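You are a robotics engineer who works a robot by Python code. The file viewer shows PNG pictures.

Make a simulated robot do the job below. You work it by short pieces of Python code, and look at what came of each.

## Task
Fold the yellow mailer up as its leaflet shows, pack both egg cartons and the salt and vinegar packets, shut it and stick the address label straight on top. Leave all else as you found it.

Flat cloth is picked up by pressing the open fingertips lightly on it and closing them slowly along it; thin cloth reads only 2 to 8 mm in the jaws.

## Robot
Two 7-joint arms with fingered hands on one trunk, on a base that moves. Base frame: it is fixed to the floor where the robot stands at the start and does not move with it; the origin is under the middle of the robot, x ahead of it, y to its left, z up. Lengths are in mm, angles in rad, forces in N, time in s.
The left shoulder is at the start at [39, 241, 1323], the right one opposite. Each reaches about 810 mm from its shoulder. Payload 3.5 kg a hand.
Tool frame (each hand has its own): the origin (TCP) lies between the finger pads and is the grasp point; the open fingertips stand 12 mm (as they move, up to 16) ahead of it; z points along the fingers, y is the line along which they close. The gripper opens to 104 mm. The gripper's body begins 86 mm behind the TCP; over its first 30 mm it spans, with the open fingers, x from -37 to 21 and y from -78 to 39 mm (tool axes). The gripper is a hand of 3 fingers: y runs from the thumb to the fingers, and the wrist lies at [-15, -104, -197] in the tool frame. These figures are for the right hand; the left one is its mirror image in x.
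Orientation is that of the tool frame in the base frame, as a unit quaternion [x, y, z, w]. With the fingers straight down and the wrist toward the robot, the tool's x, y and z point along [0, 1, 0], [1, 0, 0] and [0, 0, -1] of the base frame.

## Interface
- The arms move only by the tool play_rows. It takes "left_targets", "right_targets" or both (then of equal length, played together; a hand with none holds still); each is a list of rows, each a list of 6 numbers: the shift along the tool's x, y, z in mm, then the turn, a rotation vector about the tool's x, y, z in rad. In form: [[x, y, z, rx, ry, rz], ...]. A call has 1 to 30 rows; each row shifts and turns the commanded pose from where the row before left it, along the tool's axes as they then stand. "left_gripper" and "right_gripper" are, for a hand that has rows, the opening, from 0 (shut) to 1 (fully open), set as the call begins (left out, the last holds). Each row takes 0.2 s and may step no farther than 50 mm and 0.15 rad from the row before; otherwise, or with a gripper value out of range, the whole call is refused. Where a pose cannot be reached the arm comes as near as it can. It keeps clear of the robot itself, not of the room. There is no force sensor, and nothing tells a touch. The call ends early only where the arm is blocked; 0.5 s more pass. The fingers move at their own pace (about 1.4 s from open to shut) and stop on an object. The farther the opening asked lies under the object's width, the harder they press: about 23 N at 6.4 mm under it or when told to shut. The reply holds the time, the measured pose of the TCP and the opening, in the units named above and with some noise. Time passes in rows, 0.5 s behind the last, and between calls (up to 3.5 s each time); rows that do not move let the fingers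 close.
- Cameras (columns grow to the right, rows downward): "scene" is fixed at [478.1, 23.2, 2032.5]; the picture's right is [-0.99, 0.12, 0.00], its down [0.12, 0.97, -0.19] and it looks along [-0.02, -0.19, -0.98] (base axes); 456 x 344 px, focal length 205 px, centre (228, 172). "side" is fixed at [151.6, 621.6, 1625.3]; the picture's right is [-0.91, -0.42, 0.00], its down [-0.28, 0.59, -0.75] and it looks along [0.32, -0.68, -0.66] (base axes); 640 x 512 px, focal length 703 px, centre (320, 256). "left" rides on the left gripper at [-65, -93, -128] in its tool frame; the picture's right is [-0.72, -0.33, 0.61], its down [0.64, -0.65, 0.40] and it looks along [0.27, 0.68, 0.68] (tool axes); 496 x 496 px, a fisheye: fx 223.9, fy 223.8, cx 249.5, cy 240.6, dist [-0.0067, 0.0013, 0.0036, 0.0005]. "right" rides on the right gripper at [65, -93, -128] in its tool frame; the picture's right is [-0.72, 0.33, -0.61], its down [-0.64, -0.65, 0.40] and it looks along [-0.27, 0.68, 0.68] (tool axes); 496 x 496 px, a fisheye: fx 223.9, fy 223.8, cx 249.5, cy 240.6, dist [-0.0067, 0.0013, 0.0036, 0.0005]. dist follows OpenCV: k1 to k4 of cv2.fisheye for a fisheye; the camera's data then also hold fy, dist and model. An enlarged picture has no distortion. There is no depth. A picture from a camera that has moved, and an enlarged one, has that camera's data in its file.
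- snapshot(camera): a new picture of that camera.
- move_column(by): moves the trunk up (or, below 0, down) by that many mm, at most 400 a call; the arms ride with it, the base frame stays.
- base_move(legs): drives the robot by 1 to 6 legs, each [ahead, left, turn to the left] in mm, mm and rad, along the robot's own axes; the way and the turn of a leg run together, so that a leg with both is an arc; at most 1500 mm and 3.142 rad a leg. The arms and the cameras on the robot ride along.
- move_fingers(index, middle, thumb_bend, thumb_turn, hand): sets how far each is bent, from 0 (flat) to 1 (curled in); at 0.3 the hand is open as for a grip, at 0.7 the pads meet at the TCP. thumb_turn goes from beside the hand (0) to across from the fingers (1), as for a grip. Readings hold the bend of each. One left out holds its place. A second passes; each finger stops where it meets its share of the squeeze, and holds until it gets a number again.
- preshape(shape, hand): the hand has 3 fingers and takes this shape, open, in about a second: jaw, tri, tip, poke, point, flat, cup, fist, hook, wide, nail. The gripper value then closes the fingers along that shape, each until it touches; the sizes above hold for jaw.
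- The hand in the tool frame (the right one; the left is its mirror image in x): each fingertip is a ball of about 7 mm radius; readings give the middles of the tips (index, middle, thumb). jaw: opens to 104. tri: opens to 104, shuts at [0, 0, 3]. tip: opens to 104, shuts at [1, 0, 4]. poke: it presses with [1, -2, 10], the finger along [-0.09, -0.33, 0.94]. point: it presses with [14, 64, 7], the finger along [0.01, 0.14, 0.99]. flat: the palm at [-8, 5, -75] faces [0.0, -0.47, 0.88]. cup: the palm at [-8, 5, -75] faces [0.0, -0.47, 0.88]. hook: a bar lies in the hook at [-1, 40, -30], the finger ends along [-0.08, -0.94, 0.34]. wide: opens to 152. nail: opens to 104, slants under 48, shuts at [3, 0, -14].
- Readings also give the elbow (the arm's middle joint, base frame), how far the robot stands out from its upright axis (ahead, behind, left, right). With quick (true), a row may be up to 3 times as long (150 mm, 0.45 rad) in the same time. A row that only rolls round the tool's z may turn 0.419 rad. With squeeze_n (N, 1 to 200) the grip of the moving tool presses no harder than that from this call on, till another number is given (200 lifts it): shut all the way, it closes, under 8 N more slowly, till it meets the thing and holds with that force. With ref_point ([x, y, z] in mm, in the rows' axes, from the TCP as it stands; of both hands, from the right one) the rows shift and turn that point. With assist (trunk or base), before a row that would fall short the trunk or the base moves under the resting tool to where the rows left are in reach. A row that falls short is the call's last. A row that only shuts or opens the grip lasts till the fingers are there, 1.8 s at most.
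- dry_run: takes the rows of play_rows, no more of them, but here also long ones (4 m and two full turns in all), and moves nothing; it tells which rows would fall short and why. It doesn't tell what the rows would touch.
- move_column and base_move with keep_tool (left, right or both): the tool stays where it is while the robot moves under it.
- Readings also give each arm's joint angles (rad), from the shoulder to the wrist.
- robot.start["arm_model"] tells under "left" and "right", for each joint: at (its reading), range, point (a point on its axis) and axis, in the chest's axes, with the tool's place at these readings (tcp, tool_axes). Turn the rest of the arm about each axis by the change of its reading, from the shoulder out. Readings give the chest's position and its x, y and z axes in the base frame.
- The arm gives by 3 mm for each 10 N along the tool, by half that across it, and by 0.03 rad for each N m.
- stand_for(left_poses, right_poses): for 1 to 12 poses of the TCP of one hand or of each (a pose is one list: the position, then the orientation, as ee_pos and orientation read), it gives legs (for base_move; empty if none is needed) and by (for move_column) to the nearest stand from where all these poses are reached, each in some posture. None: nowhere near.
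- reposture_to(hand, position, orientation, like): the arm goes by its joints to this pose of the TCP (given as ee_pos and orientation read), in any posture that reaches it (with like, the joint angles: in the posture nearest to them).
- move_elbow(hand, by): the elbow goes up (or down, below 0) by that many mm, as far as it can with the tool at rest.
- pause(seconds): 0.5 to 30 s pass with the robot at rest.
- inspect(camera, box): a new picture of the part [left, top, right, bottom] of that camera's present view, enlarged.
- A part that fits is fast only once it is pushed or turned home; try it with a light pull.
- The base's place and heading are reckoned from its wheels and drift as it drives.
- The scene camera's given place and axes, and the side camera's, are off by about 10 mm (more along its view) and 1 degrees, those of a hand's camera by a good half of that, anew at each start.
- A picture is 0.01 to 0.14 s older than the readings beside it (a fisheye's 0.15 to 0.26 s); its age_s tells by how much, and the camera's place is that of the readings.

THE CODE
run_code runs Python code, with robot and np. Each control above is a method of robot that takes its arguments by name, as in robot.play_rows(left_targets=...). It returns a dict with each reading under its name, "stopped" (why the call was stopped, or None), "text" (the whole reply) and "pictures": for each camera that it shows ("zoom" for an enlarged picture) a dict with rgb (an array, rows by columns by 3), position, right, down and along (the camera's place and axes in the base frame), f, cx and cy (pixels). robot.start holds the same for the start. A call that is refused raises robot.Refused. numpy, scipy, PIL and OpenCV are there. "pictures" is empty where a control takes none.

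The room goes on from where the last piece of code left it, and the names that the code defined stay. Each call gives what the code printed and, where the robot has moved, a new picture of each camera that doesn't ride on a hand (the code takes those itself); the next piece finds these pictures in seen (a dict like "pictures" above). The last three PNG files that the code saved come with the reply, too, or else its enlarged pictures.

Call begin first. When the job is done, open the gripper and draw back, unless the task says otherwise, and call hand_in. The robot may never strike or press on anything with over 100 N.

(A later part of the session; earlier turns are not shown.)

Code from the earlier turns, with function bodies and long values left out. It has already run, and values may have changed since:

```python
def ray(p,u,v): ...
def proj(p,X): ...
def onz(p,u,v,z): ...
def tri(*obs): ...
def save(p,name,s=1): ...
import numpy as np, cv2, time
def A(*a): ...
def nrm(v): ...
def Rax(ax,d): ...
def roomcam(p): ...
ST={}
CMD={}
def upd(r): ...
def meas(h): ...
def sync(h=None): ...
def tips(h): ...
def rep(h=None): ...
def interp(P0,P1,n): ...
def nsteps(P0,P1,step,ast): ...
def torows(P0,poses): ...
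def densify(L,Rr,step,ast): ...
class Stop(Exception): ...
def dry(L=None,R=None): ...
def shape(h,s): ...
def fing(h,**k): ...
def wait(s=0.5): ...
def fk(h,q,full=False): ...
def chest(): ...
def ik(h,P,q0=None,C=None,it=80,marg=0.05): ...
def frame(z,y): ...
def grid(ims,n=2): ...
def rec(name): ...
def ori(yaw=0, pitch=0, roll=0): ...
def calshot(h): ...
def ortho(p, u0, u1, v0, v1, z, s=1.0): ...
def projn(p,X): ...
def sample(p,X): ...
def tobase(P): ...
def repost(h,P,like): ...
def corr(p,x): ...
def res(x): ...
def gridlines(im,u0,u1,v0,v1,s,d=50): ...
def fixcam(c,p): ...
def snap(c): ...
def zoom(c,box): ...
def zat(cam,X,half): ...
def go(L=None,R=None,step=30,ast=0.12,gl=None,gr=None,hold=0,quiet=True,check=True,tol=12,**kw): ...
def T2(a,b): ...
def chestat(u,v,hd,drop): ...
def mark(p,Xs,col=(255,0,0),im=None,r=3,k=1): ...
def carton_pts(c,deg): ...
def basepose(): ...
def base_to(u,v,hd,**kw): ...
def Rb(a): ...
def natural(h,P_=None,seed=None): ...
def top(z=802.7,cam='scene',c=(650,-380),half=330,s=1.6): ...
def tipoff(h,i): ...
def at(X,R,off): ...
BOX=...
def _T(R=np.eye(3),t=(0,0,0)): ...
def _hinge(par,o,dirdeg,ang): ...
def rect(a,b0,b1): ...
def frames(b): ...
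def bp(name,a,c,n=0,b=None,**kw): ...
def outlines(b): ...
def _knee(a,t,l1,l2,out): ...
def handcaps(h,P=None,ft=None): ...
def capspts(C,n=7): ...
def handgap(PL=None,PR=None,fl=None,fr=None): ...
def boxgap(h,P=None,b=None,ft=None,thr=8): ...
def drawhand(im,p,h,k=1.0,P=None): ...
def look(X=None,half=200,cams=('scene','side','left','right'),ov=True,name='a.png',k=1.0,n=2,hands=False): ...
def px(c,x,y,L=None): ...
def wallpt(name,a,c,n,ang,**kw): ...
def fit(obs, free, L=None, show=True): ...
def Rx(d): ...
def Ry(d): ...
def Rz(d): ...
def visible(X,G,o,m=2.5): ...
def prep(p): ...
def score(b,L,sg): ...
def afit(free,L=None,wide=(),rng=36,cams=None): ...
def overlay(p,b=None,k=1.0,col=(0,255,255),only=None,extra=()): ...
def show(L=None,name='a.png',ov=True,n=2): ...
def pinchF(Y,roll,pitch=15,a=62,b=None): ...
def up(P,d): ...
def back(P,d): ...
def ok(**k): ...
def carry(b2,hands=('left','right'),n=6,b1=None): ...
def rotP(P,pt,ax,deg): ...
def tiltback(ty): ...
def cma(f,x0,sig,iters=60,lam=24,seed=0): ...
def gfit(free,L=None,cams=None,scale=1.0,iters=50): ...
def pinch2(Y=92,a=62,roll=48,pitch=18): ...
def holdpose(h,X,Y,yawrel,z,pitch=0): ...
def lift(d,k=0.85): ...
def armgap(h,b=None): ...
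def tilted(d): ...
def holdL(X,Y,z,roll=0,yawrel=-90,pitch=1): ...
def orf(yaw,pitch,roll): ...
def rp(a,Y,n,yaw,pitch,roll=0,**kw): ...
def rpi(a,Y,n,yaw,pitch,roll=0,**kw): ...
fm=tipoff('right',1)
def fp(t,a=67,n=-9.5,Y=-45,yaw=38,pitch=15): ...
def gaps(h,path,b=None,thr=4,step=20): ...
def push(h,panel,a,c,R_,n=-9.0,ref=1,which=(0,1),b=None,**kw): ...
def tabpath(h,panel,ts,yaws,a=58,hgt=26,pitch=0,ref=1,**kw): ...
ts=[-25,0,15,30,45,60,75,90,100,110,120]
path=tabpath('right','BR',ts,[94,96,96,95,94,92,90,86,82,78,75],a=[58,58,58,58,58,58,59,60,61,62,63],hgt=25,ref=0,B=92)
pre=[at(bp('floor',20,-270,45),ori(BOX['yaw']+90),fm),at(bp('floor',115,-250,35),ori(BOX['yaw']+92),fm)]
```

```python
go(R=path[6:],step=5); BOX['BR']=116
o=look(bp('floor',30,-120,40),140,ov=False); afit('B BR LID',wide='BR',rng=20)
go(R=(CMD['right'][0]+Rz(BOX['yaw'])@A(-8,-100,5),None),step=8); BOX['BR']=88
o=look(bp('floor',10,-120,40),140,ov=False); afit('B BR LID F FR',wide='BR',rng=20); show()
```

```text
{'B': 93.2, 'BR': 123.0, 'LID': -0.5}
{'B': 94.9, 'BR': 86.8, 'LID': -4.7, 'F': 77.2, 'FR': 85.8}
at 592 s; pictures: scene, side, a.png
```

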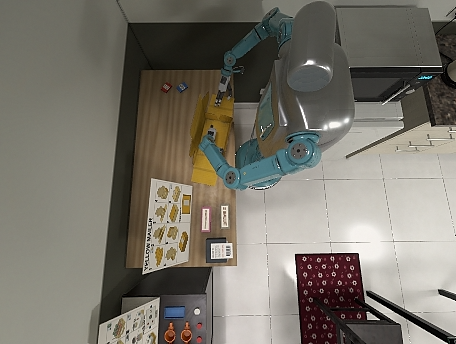

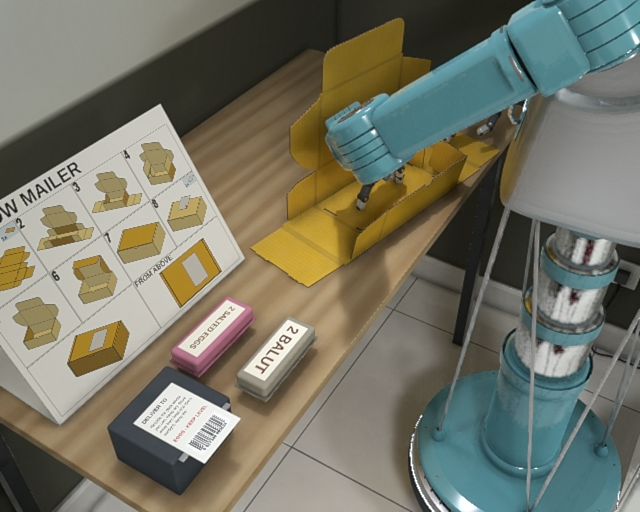

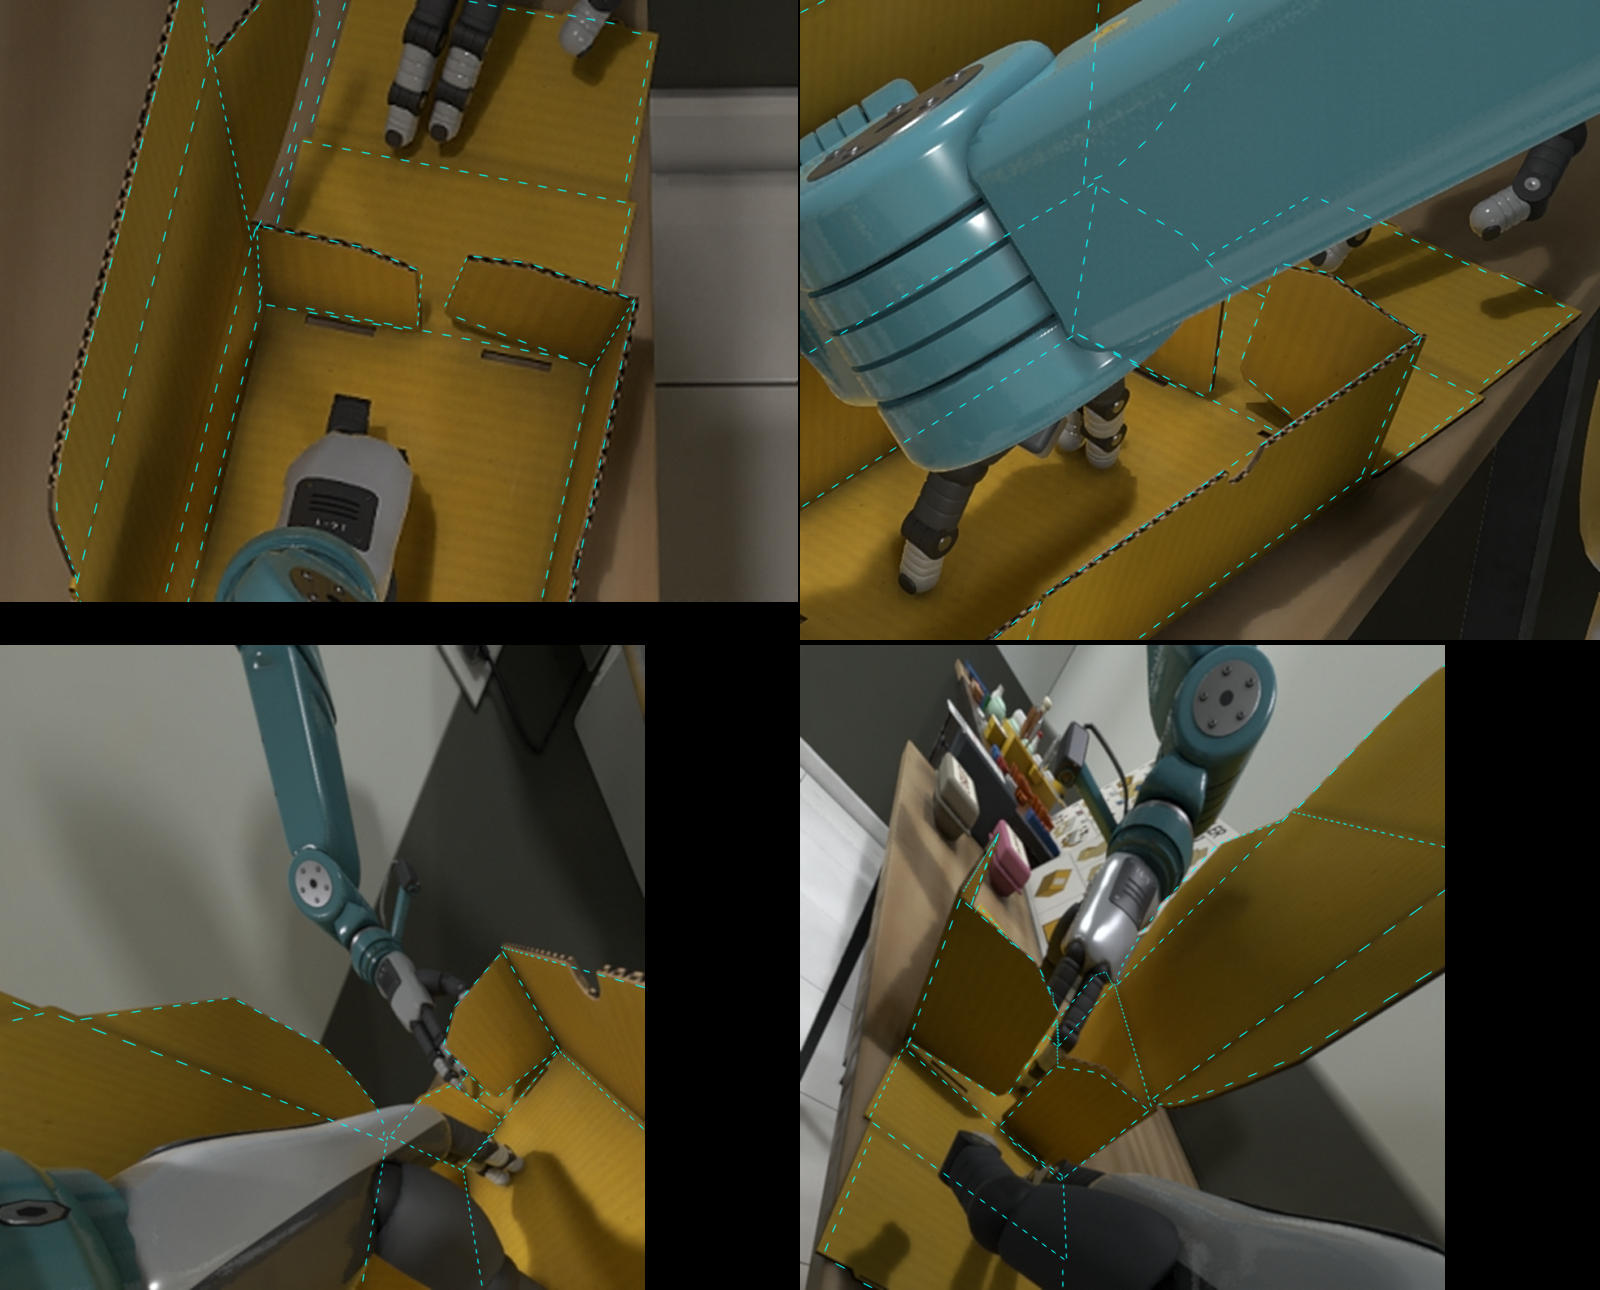

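```python
HO=[0.0]
def _hinge(par,o,dirdeg,ang): R_=Rz(dirdeg)@Ry(-ang); return par@_T(R_,A(o[0],o[1],HO[0])-R_[:,2]*HO[0])
go(L=[up(CMD['left'],110),(A(520,-250,940),ori(-60))],R=(A(520,-640,930),ori(45)),step=25)
shape('right','jaw'); go(L=(None,None),R=(None,None),gl=0.4,gr=0.4,hold=3)
o=look(bp('floor',0,0,90),260,ov=False); Bs=dict(BOX)
for ho in (0,1.4,2.8):
    HO[0]=ho; BOX.update(Bs); gfit('u v yaw F B LID FR BR T',scale=0.4,iters=25)
```

```text
{'u': 552.3, 'v': -383.4, 'yaw': -9.9, 'F': 78.5, 'B': 89.5, 'LID': -0.7, 'FR': 86.7, 'BR': 90.0, 'T': 2.5} 664
{'u': 552.2, 'v': -383.6, 'yaw': -9.9, 'F': 79.6, 'B': 90.1, 'LID': -1.0, 'FR': 86.0, 'BR': 89.8, 'T': 2.0} 641
{'u': 552.4, 'v': -383.6, 'yaw': -9.9, 'F': 80.3, 'B': 90.9, 'LID': -1.4, 'FR': 87.1, 'BR': 91.1, 'T': 2.7} 607
at 600 s; pictures: scene, side, a.png
```

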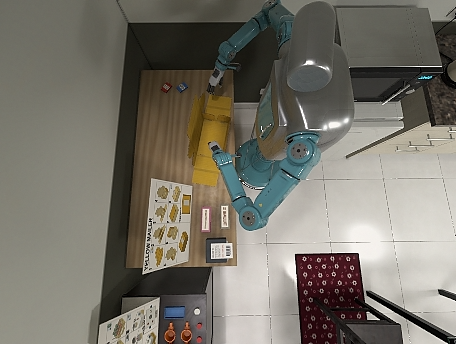

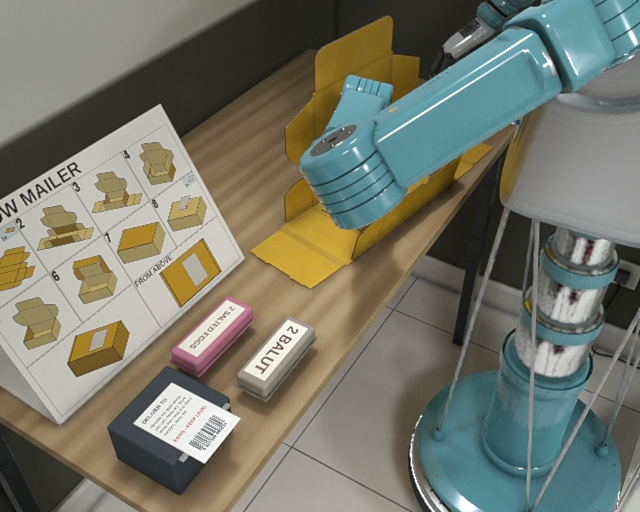

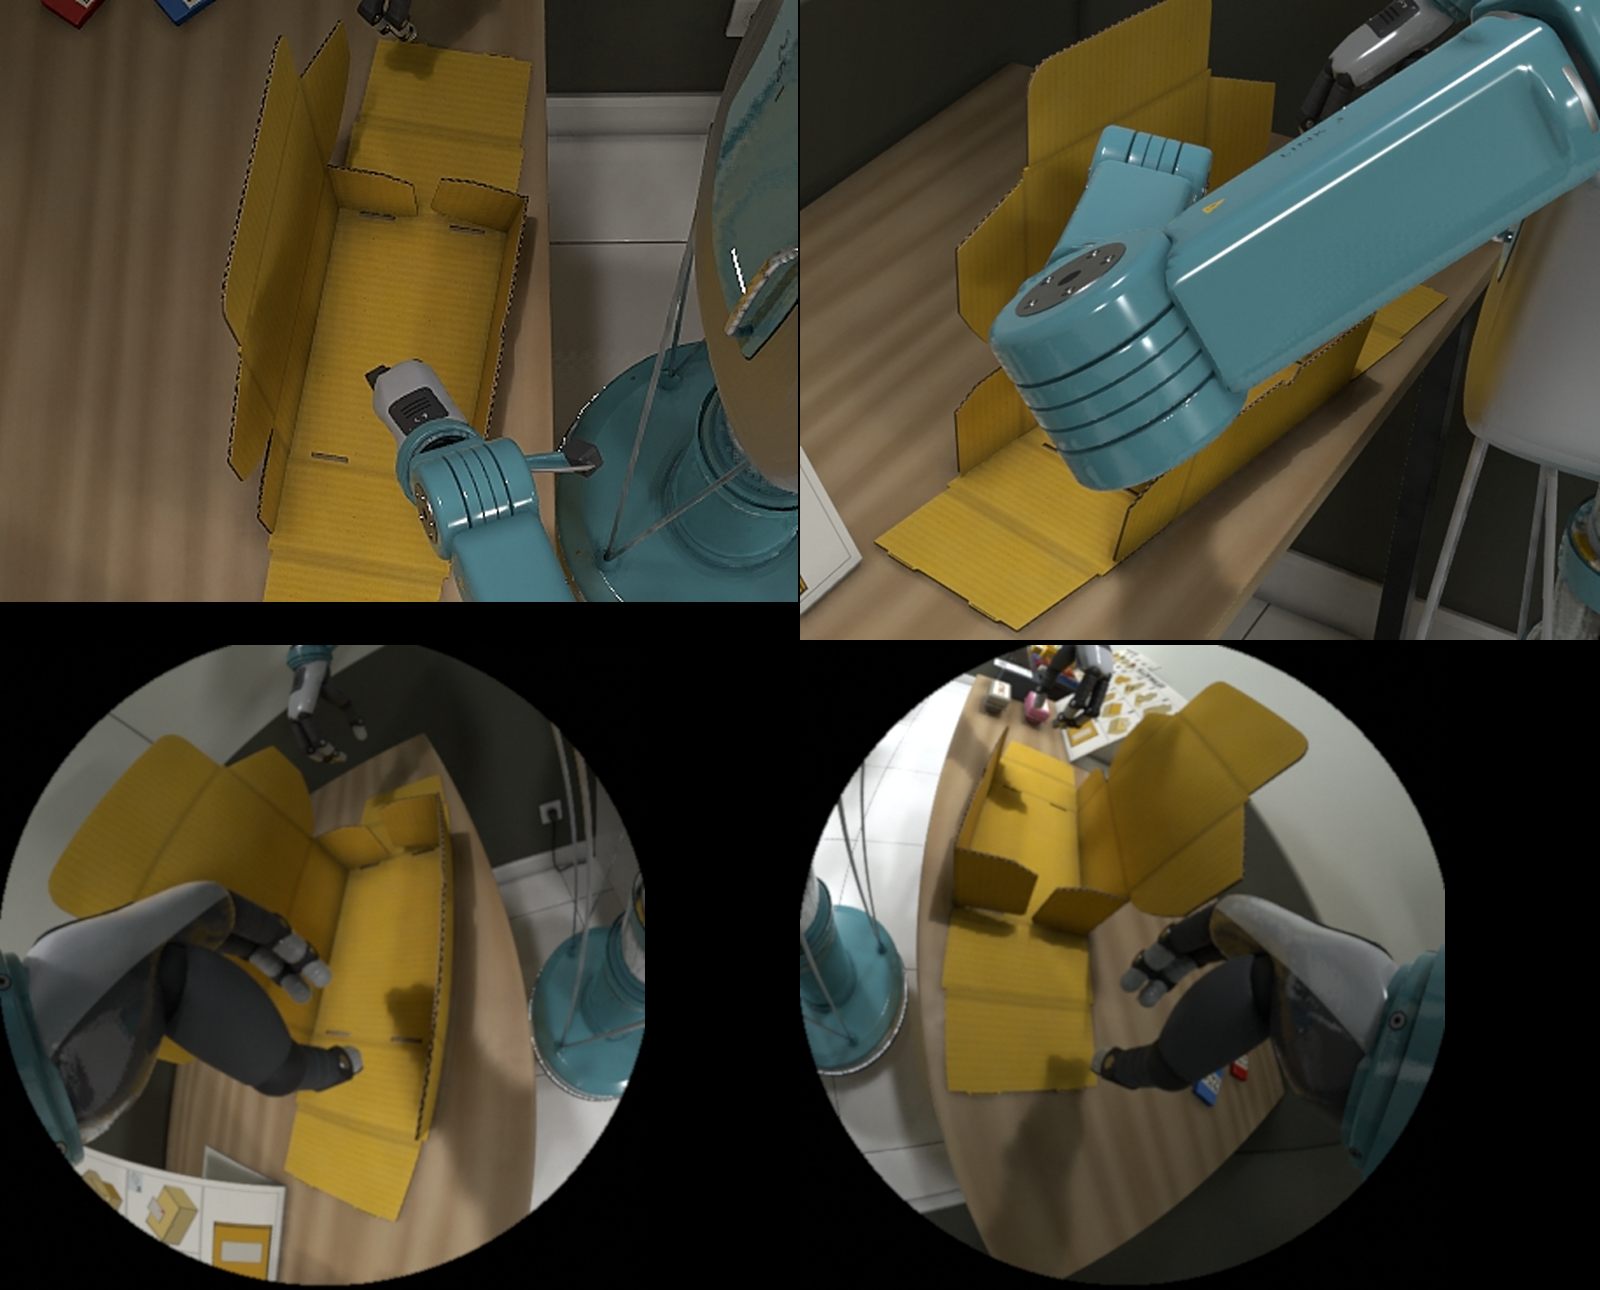

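```python
HO[0]=0; BOX.update(u=552.3,v=-383.4,yaw=-9.9,F=78.5,B=89.5,LID=-0.7,FR=86.7,BR=90.0,T=2.0)
pre,fin=pinch2(Y=68,a=66,roll=38,pitch=6)
B2=dict(BOX,u=572,v=-385,yaw=8)
print(ok(L=pre['L']+[fin['L']],R=pre['R']+[fin['R']]),gaps('left',pre['L']+[fin['L']]),gaps('right',pre['R']+[fin['R']]),handgap(fin['L'],fin['R']))
```

```text
ok {} {} (106, 'index2', 'index2')
at 600 s; pictures: scene, side
```

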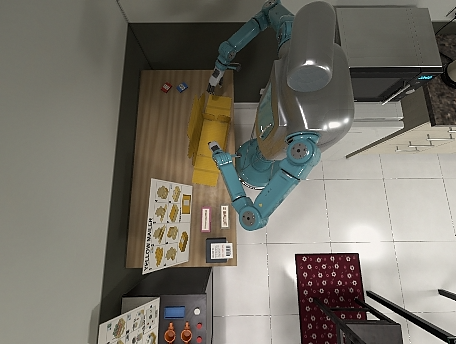

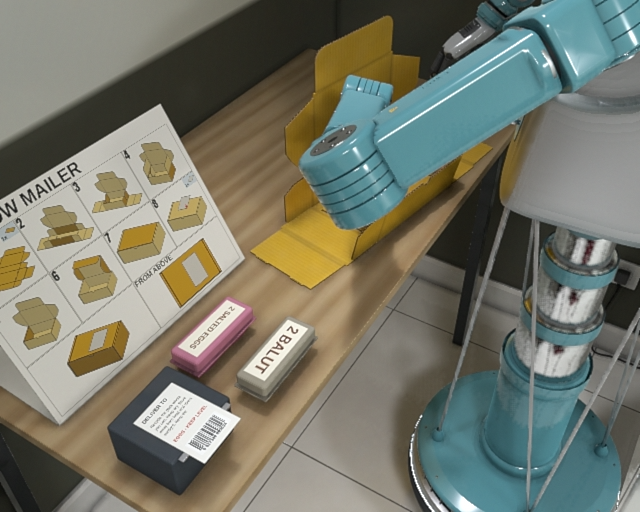

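```python
go(**pre); go(**fin,step=10); go(L=(None,None),R=(None,None),gl=0,gr=0,squeeze_n=10); go(L=(None,None),R=(None,None),hold=2); rep()
go(**carry(B2),step=8,ast=0.03); BOX.update(B2)
go(L=(None,None),R=(None,None),gl=0.35,gr=0.35)
go(L=up(CMD['left'],50),R=up(CMD['right'],50),step=15)
go(L=(A(470,-160,940),ori(-50)),R=(A(540,-470,940),ori(80)),step=25); go(R=(None,None),gr=1.0)
shape('left','flat'); wait(0.8); fing('left',thumb_turn=0.2,thumb_bend=1.0); print(ST['left_fingertips'])
o=look(bp('floor',0,0,90),260,ov=False); gfit('u v yaw F B LID FR BR',scale=0.6,iters=35); show(); rep()
```

```text
left tcp [ 473.1 -301.1  868.2] err [-0.4 -0.5  0.9] [ 0.  -0.1  0.2] w 0.4 bend [0.7, 0.69, 0.7, 1.0] q [ 0.07  0.73 -0.96  1.93  0.08 -0.38  1.25] elb [ 219.   59. 1094.]
right tcp [ 451.1 -434.2  866.6] err [ 1.1  0.4 -0.7] [-0.4 -0.3 -0.2] w 0.9 bend [0.71, 0.7, 0.69, 1.0] q [-0.53  0.19 -0.36  2.03  0.04 -0.45  0.74] elb [  62. -654. 1070.]
[[-12.4, 95.9, -23.8], [11.5, 105.6, -19.4], [-42.7, 50.4, -47.1]]
{'u': 571.1, 'v': -387.4, 'yaw': 8.0, 'F': 82.9, 'B': 87.9, 'LID': 1.4, 'FR': 85.2, 'BR': 87.8} 564
left tcp [ 470.8 -161.5  941.1] err [ 0.8 -1.5  1.1] [-0.2  0.1  0.2] w 44.1 bend [0.0, 0.0, 0.81, 0.01] q [ 0.5   1.21 -1.13  2.27  0.72 -0.7   0.27] elb [ 265.  149. 1219.]
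right tcp [ 540.4 -471.5  940.4] err [ 0.4 -1.5  0.4] [-0.  -0.1 -0.1] w 103.1 bend [0.31, 0.3, 0.3, 0.97] q [ 0.77  0.78 -1.15  1.88  1.25 -0.94 -0.5 ] elb [ 364. -795. 1166.]
at 621 s; pictures: scene, side, a.png
```

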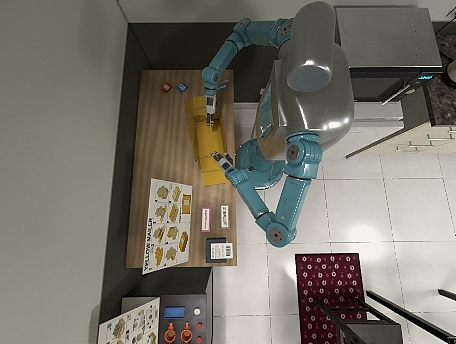

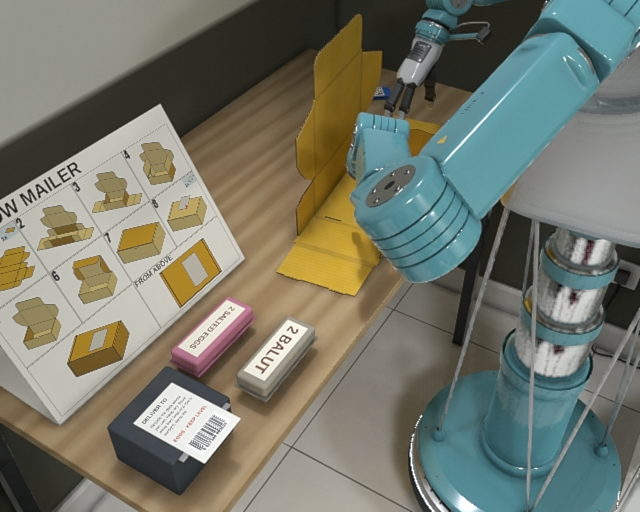

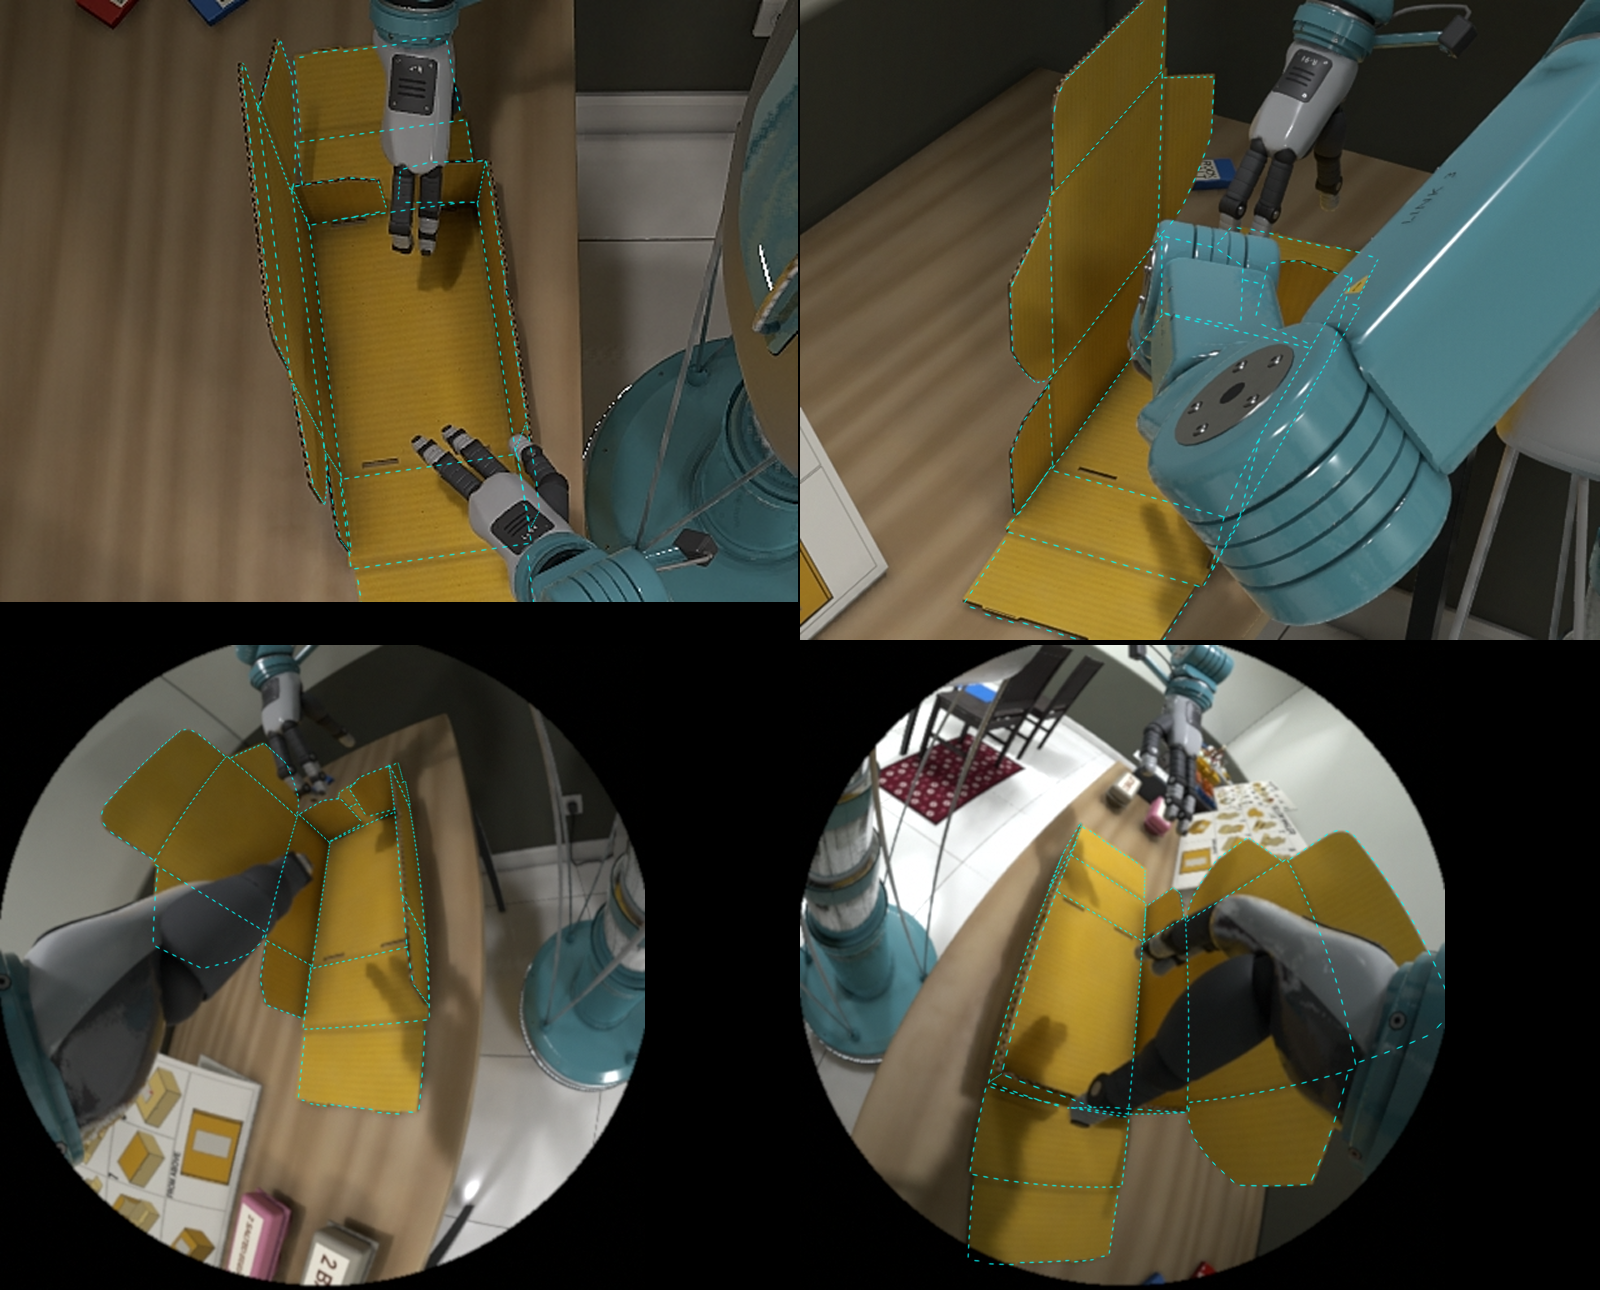

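```python
PH=holdL(2,-10,806.5,-6,86,1); print(PH[1][:,2],gaps('right',[up(PH,110),up(PH,14)]),ok(R=[up(PH,110),PH]))
go(L=(A(440,-120,920),ori(-55)),R=up(PH,110)); go(R=up(PH,14),step=15); go(R=PH,step=4); rep('right')
fmL=tipoff('left',1)
ts=[-25,0,15,30,45,60,75,90,100,110,121]
path=tabpath('left','FL',ts,-np.linspace(68,90,len(ts)),a=[56,56,56,56,56,56,57,58,59,60,61],hgt=27,F=86)
pre=[at(bp('floor',-120,215,110),ori(BOX['yaw']-68),fmL)]
print(ok(L=pre+path),gaps('left',pre+path[:1]),[handgap(PL=P)[0] for P in path],boxgap('right',None,dict(BOX,FL=121)))
go(L=pre+path[:1],step=20); go(L=path[1:],step=6); BOX.update(FL=118)
o=look(bp('floor',-30,120,40),140,ov=False); afit('u v yaw F FL',wide='FL',rng=20)
go(L=(CMD['left'][0]+Rz(BOX['yaw'])@A(0,100,5),None),step=8); BOX['FL']=88
o=look(bp('floor',-10,120,40),140,ov=False); afit('F FL',wide='FL',rng=20); show()
```

```text
[ 0.1   0.02 -0.99] {} ok
right tcp [ 577.  -397.2  812.3] err [ 2.5 -0.2  5.8] [ 0.6 -0.3 -0.2] w 102.3 bend [0.31, 0.31, 0.28, 0.97] q [ 0.71  0.37 -1.22  1.23  1.36 -0.78 -1.14] elb [ 389. -685. 1110.]
ok {} [148, 140, 133, 123, 112, 99, 85, 70, 59, 49, 42] [('floor', 'thumb', -2), ('table', 'thumb', 2)]
{'u': 571.9, 'v': -389.0, 'yaw': 8.0, 'F': 86.9, 'FL': 123.2}
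{'F': 85.7, 'FL': 89.8}
at 643 s; pictures: scene, side, a.png
```

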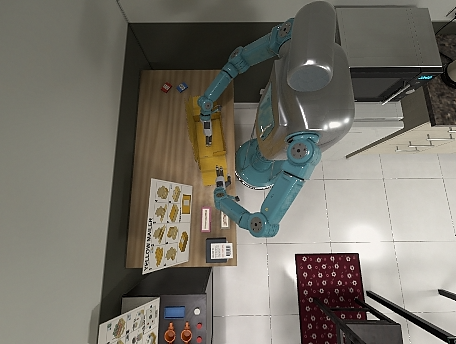

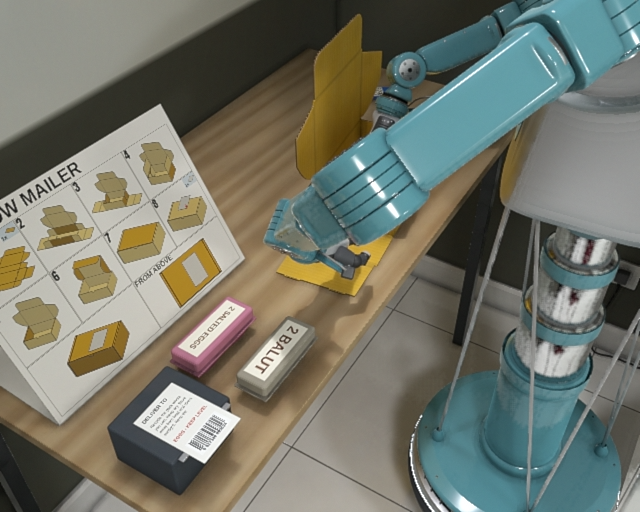

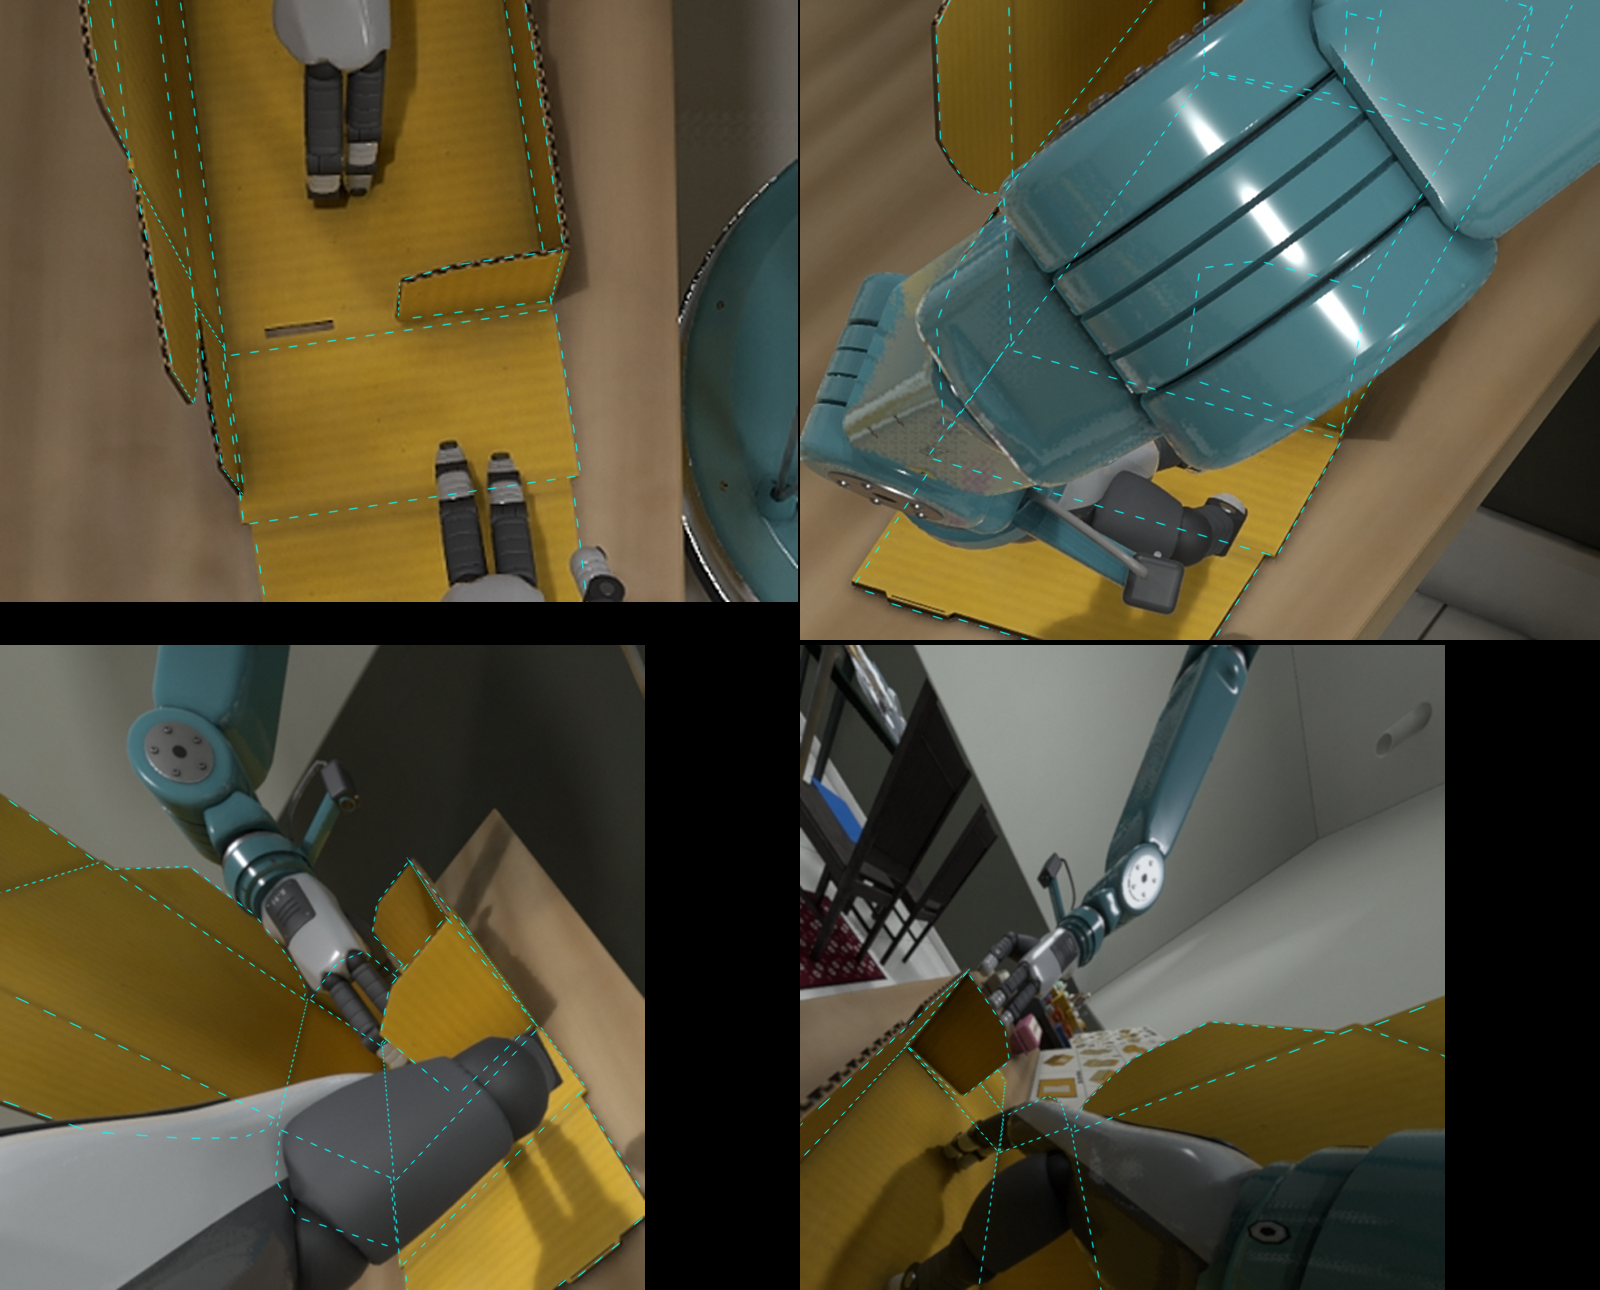

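```python
ENV={'pink':(A(557,32,800),A(615,180,854)),'balut':(A(448,20,800),A(510,170,854)),'disp':(A(440,205,800),A(590,345,885)),'pack':(A(712,-785,800),A(898,-698,812))}
def envgap(h,P=None,thr=20):
    X,r,nm=capspts(handcaps(h,P),9); out=[]
    for k,(lo,hi) in ENV.items():
        D=np.linalg.norm(np.maximum(np.maximum(lo-X,X-hi),0),axis=1)-r; i=D.argmin()
        if D[i]<thr: out.append((k,str(nm[i]),round(float(D[i]))))
    e=nrm([146,0,266]); L=X-A(673,0,800); a=np.clip(L@e,0,305); Q=A(673,0,800)+a[:,None]*e; Q[:,1]=np.clip(X[:,1],-91,340)
    D=np.linalg.norm(X-Q,axis=1)-r; i=D.argmin()
    if D[i]<thr: out.append(('leaflet',str(nm[i]),round(float(D[i]))))
    return out
def gaps(h,path,b=None,thr=4,step=20):
    out={}
    for P in densify(path if h=='left' else None,path if h=='right' else None,step,0.15)[h]:
        for k,n,d in boxgap(h,P,b,thr=thr)+envgap(h,P): out[(k,n)]=min(out.get((k,n),99),d)
    return out
ts=[-18,0,15,30,45,60,75,90,100,110,119]
path=tabpath('left','BL',ts,-np.array([92,94,94,94,93,92,90,86,82,78,75]),a=[58,58,58,58,58,58,59,60,61,62,63],hgt=25,ref=0,B=90)
pre=[at(bp('floor',30,235,35),ori(BOX['yaw']-90),fmL),at(bp('floor',118,222,30),ori(BOX['yaw']-92),fmL)]
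print(ok(L=pre+path),gaps('left',pre+path[:1]),[envgap('left',P,40) for P in pre+path[:2]])
```

```text
ok {} [[], [], [('leaflet', 'palm', 38)], []]
at 645 s; pictures: scene, side
```

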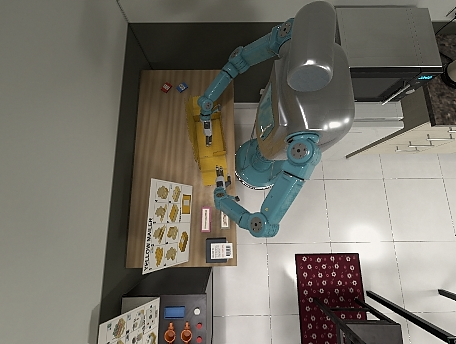

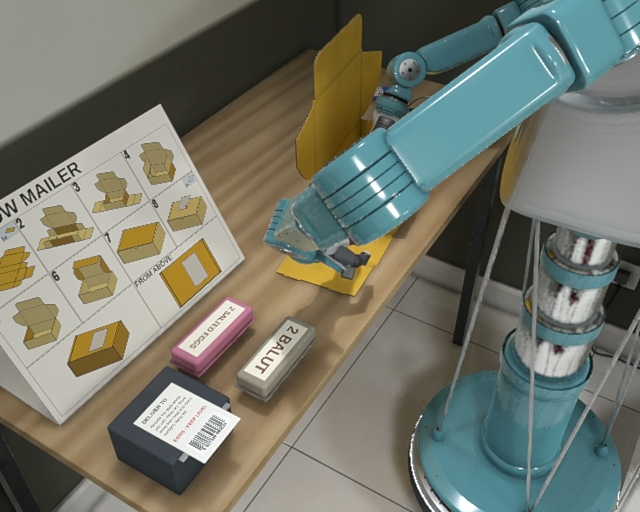

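```python
go(L=pre+path[:1],step=20); go(L=path[1:],step=6); BOX.update(BL=118)
o=look(bp('floor',30,120,40),140,ov=False); afit('u v yaw B BL',wide='BL',rng=20)
go(L=(CMD['left'][0]+Rz(BOX['yaw'])@A(-8,100,5),None),step=8); BOX['BL']=88
o=look(bp('floor',10,120,40),140,ov=False); afit('B BL F FL',wide='BL',rng=20); show()
```

```text
{'u': 571.9, 'v': -387.4, 'yaw': 8.0, 'B': 90.8, 'BL': 122.8}
{'B': 89.6, 'BL': 92.0, 'F': 84.9, 'FL': 89.0}
at 664 s; pictures: scene, side, a.png
```

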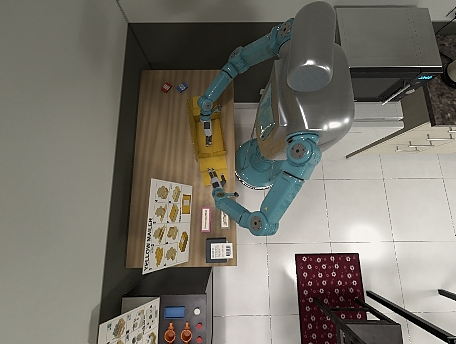

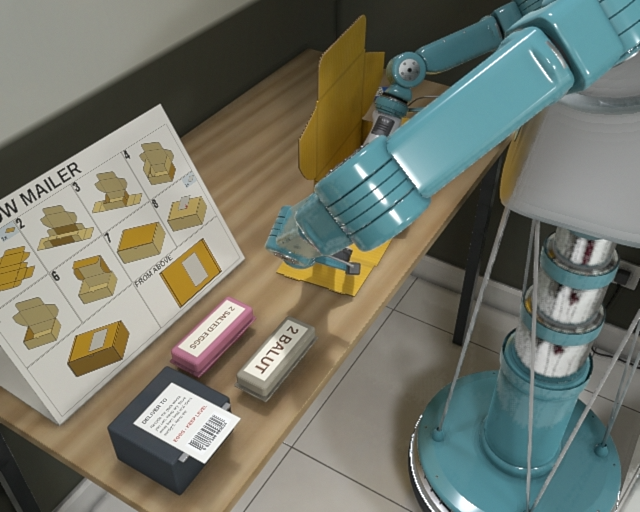

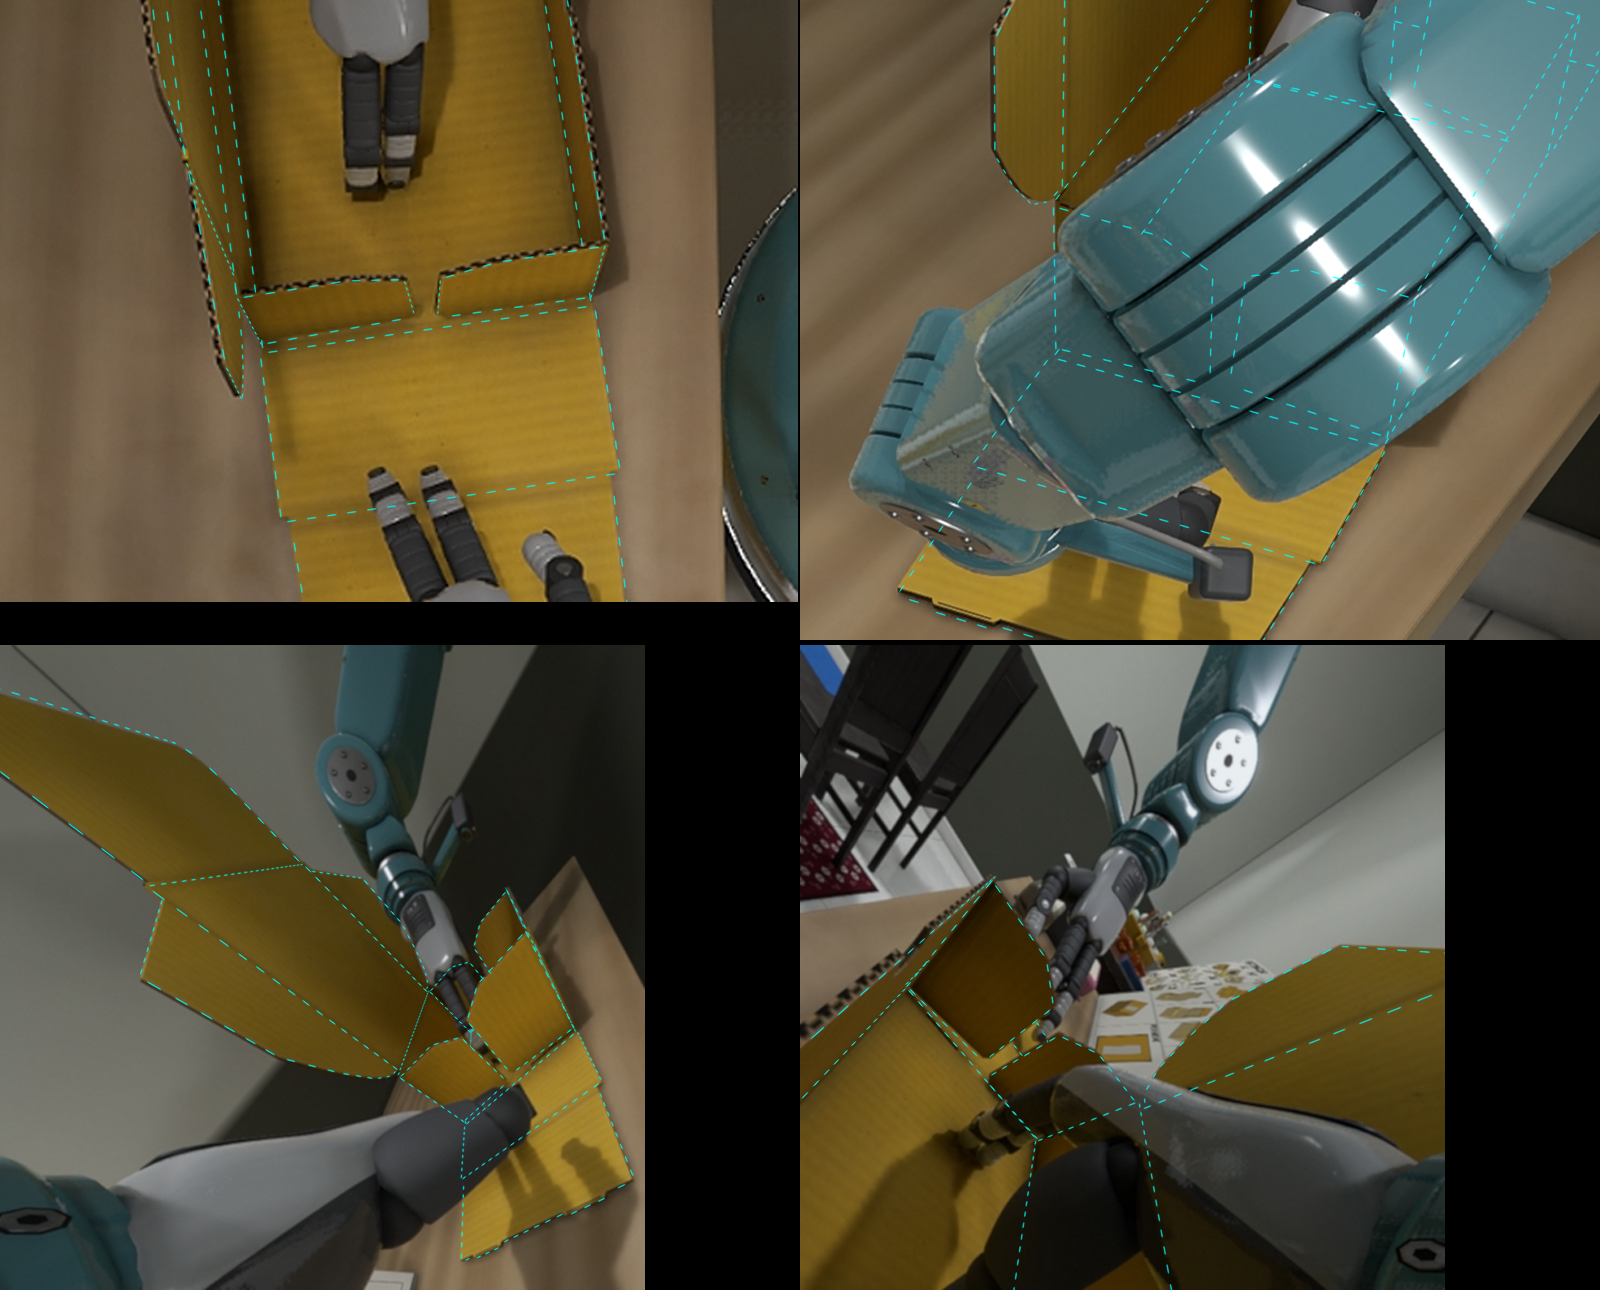

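```python
go(L=(CMD['left'][0]+A(0,40,70),None),step=20)
shape('left','nail'); go(L=(None,None),gl=0.15,hold=5); print(ST['left_fingertips'])
fing('left',index=0,middle=0); fing('left',index=0,middle=0); fing('left',index=0,middle=0); print(ST['left_fingertips'])
thL=tipoff('left',2); Rl=ori(BOX['yaw']-90,1)
def edgeP(da,z,R_=None): X=bp('IL',80+da,0); return at(A(X[0],X[1],z),Rl if R_ is None else R_,thL)
pth=[edgeP(25,850),edgeP(20,815)]; print(gaps('left',pth),ok(L=pth),boxgap('left',edgeP(10,808)))
go(L=pth,step=15)
for z in (811,809,807.5,806):
    go(L=edgeP(18,z)); print(z,(meas('left')[0]-CMD['left'][0]).round(1),tips('left')[2].round(1))
o=look(tips('left')[2],45,ov=False,cams=('side','left'))
```

```text
[[-3.4, 15.0, -13.5], [9.0, -3.6, -47.0], [-1.7, -16.4, -15.5]]
[[-11.0, 73.0, -10.5], [10.0, 28.8, -6.9], [-2.1, -16.0, -15.4]]
{('IL', 'middle2'): -4, ('table', 'middle2'): -1} ok [('SL', 'index2', -1), ('PL', 'index2', -7), ('IL', 'middle2', -7), ('table', 'middle2', -8)]
811 [-0.3  0.2  2.3] [527.2 -76.9 812.8]
809 [1.5 0.4 4.3] [529.  -76.6 812.7]
807.5 [0.6 2.1 4.6] [528.1 -74.9 811.5]
806 [0.4 1.5 5.2] [527.9 -75.4 810.5]
at 682 s; pictures: scene, side, a.png
```

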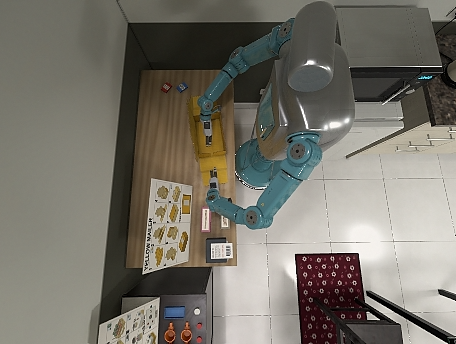

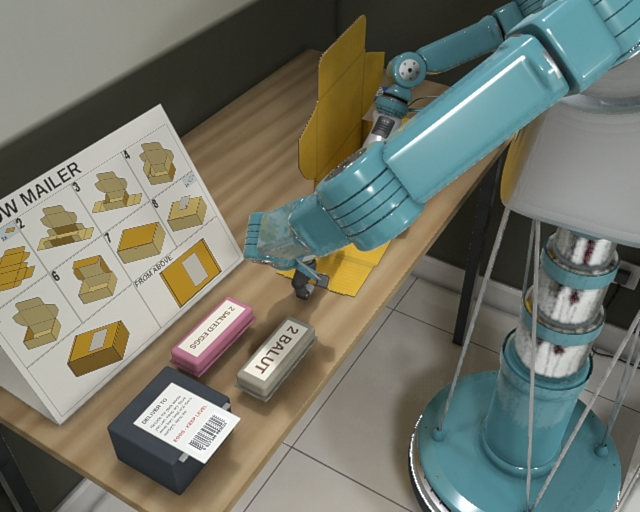

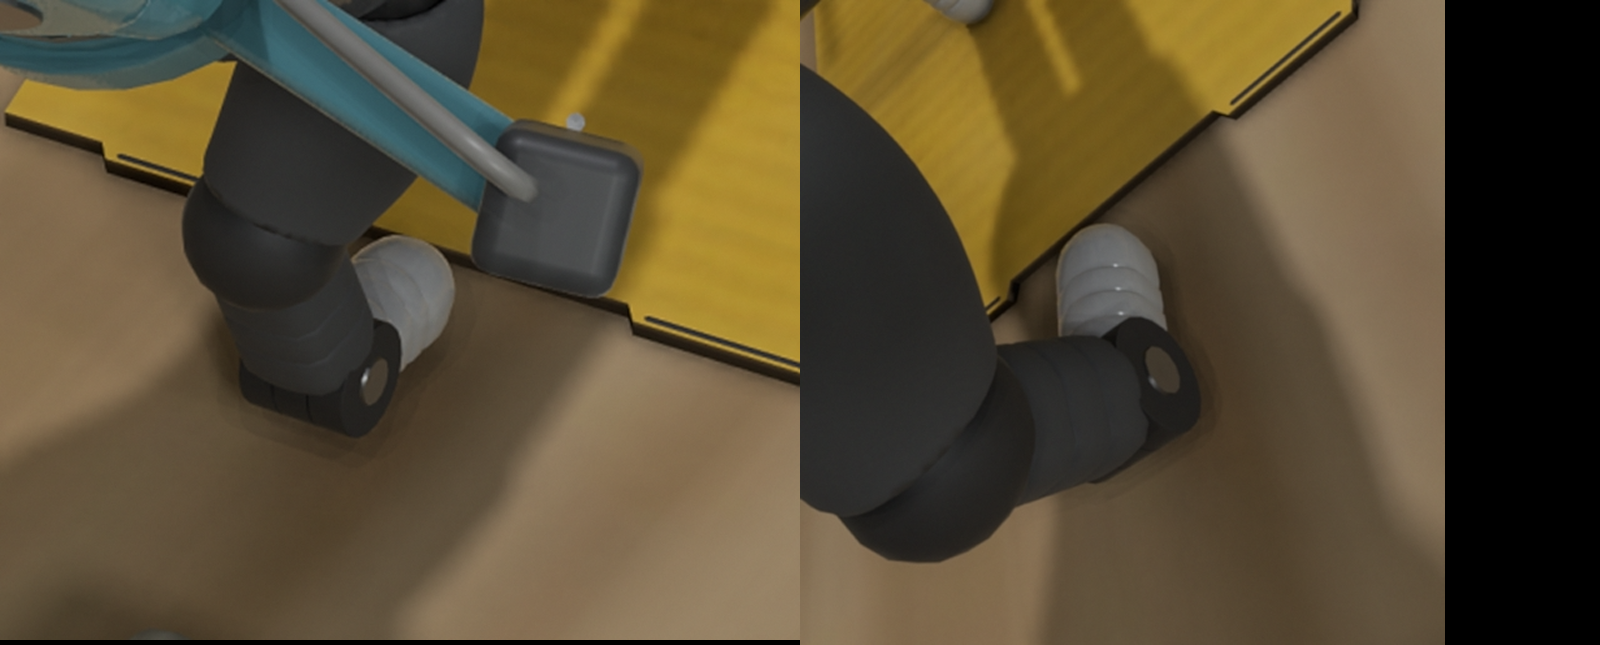

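```python
go(L=edgeP(20,835),squeeze_n=200,step=10)
for i in range(3):
    fing('left',index=0,middle=0); print(ST['left_fingertips'])
thL=tipoff('left',2); print(boxgap('left',edgeP(10,808)))
for z in (813,810,808.5,807):
    go(L=edgeP(16,z),step=8); print(z,(meas('left')[0]-CMD['left'][0]).round(1),tips('left')[2].round(1))
```

```text
[[-11.3, 97.1, -25.1], [10.7, 103.4, -17.7], [-2.8, -16.1, -15.3]]
[[-11.3, 97.1, -25.1], [11.6, 105.8, -19.1], [-2.8, -16.1, -15.3]]
[[-11.3, 97.1, -25.1], [11.6, 105.8, -19.1], [-2.8, -16.1, -15.3]]
[('SL', 'middle2', 2), ('IL', 'thumb', 2), ('table', 'thumb', 0)]
813 [-1.9 -0.1  0.8] [526.8 -79.4 813.7]
810 [-0.6 -0.2  0.2] [528.1 -79.6 810.1]
808.5 [-1.2  0.1 -0.5] [527.5 -79.2 807.9]
807 [-1.3  0.2  0.2] [528.4 -80.  807.6]
at 693 s; pictures: scene, side
```

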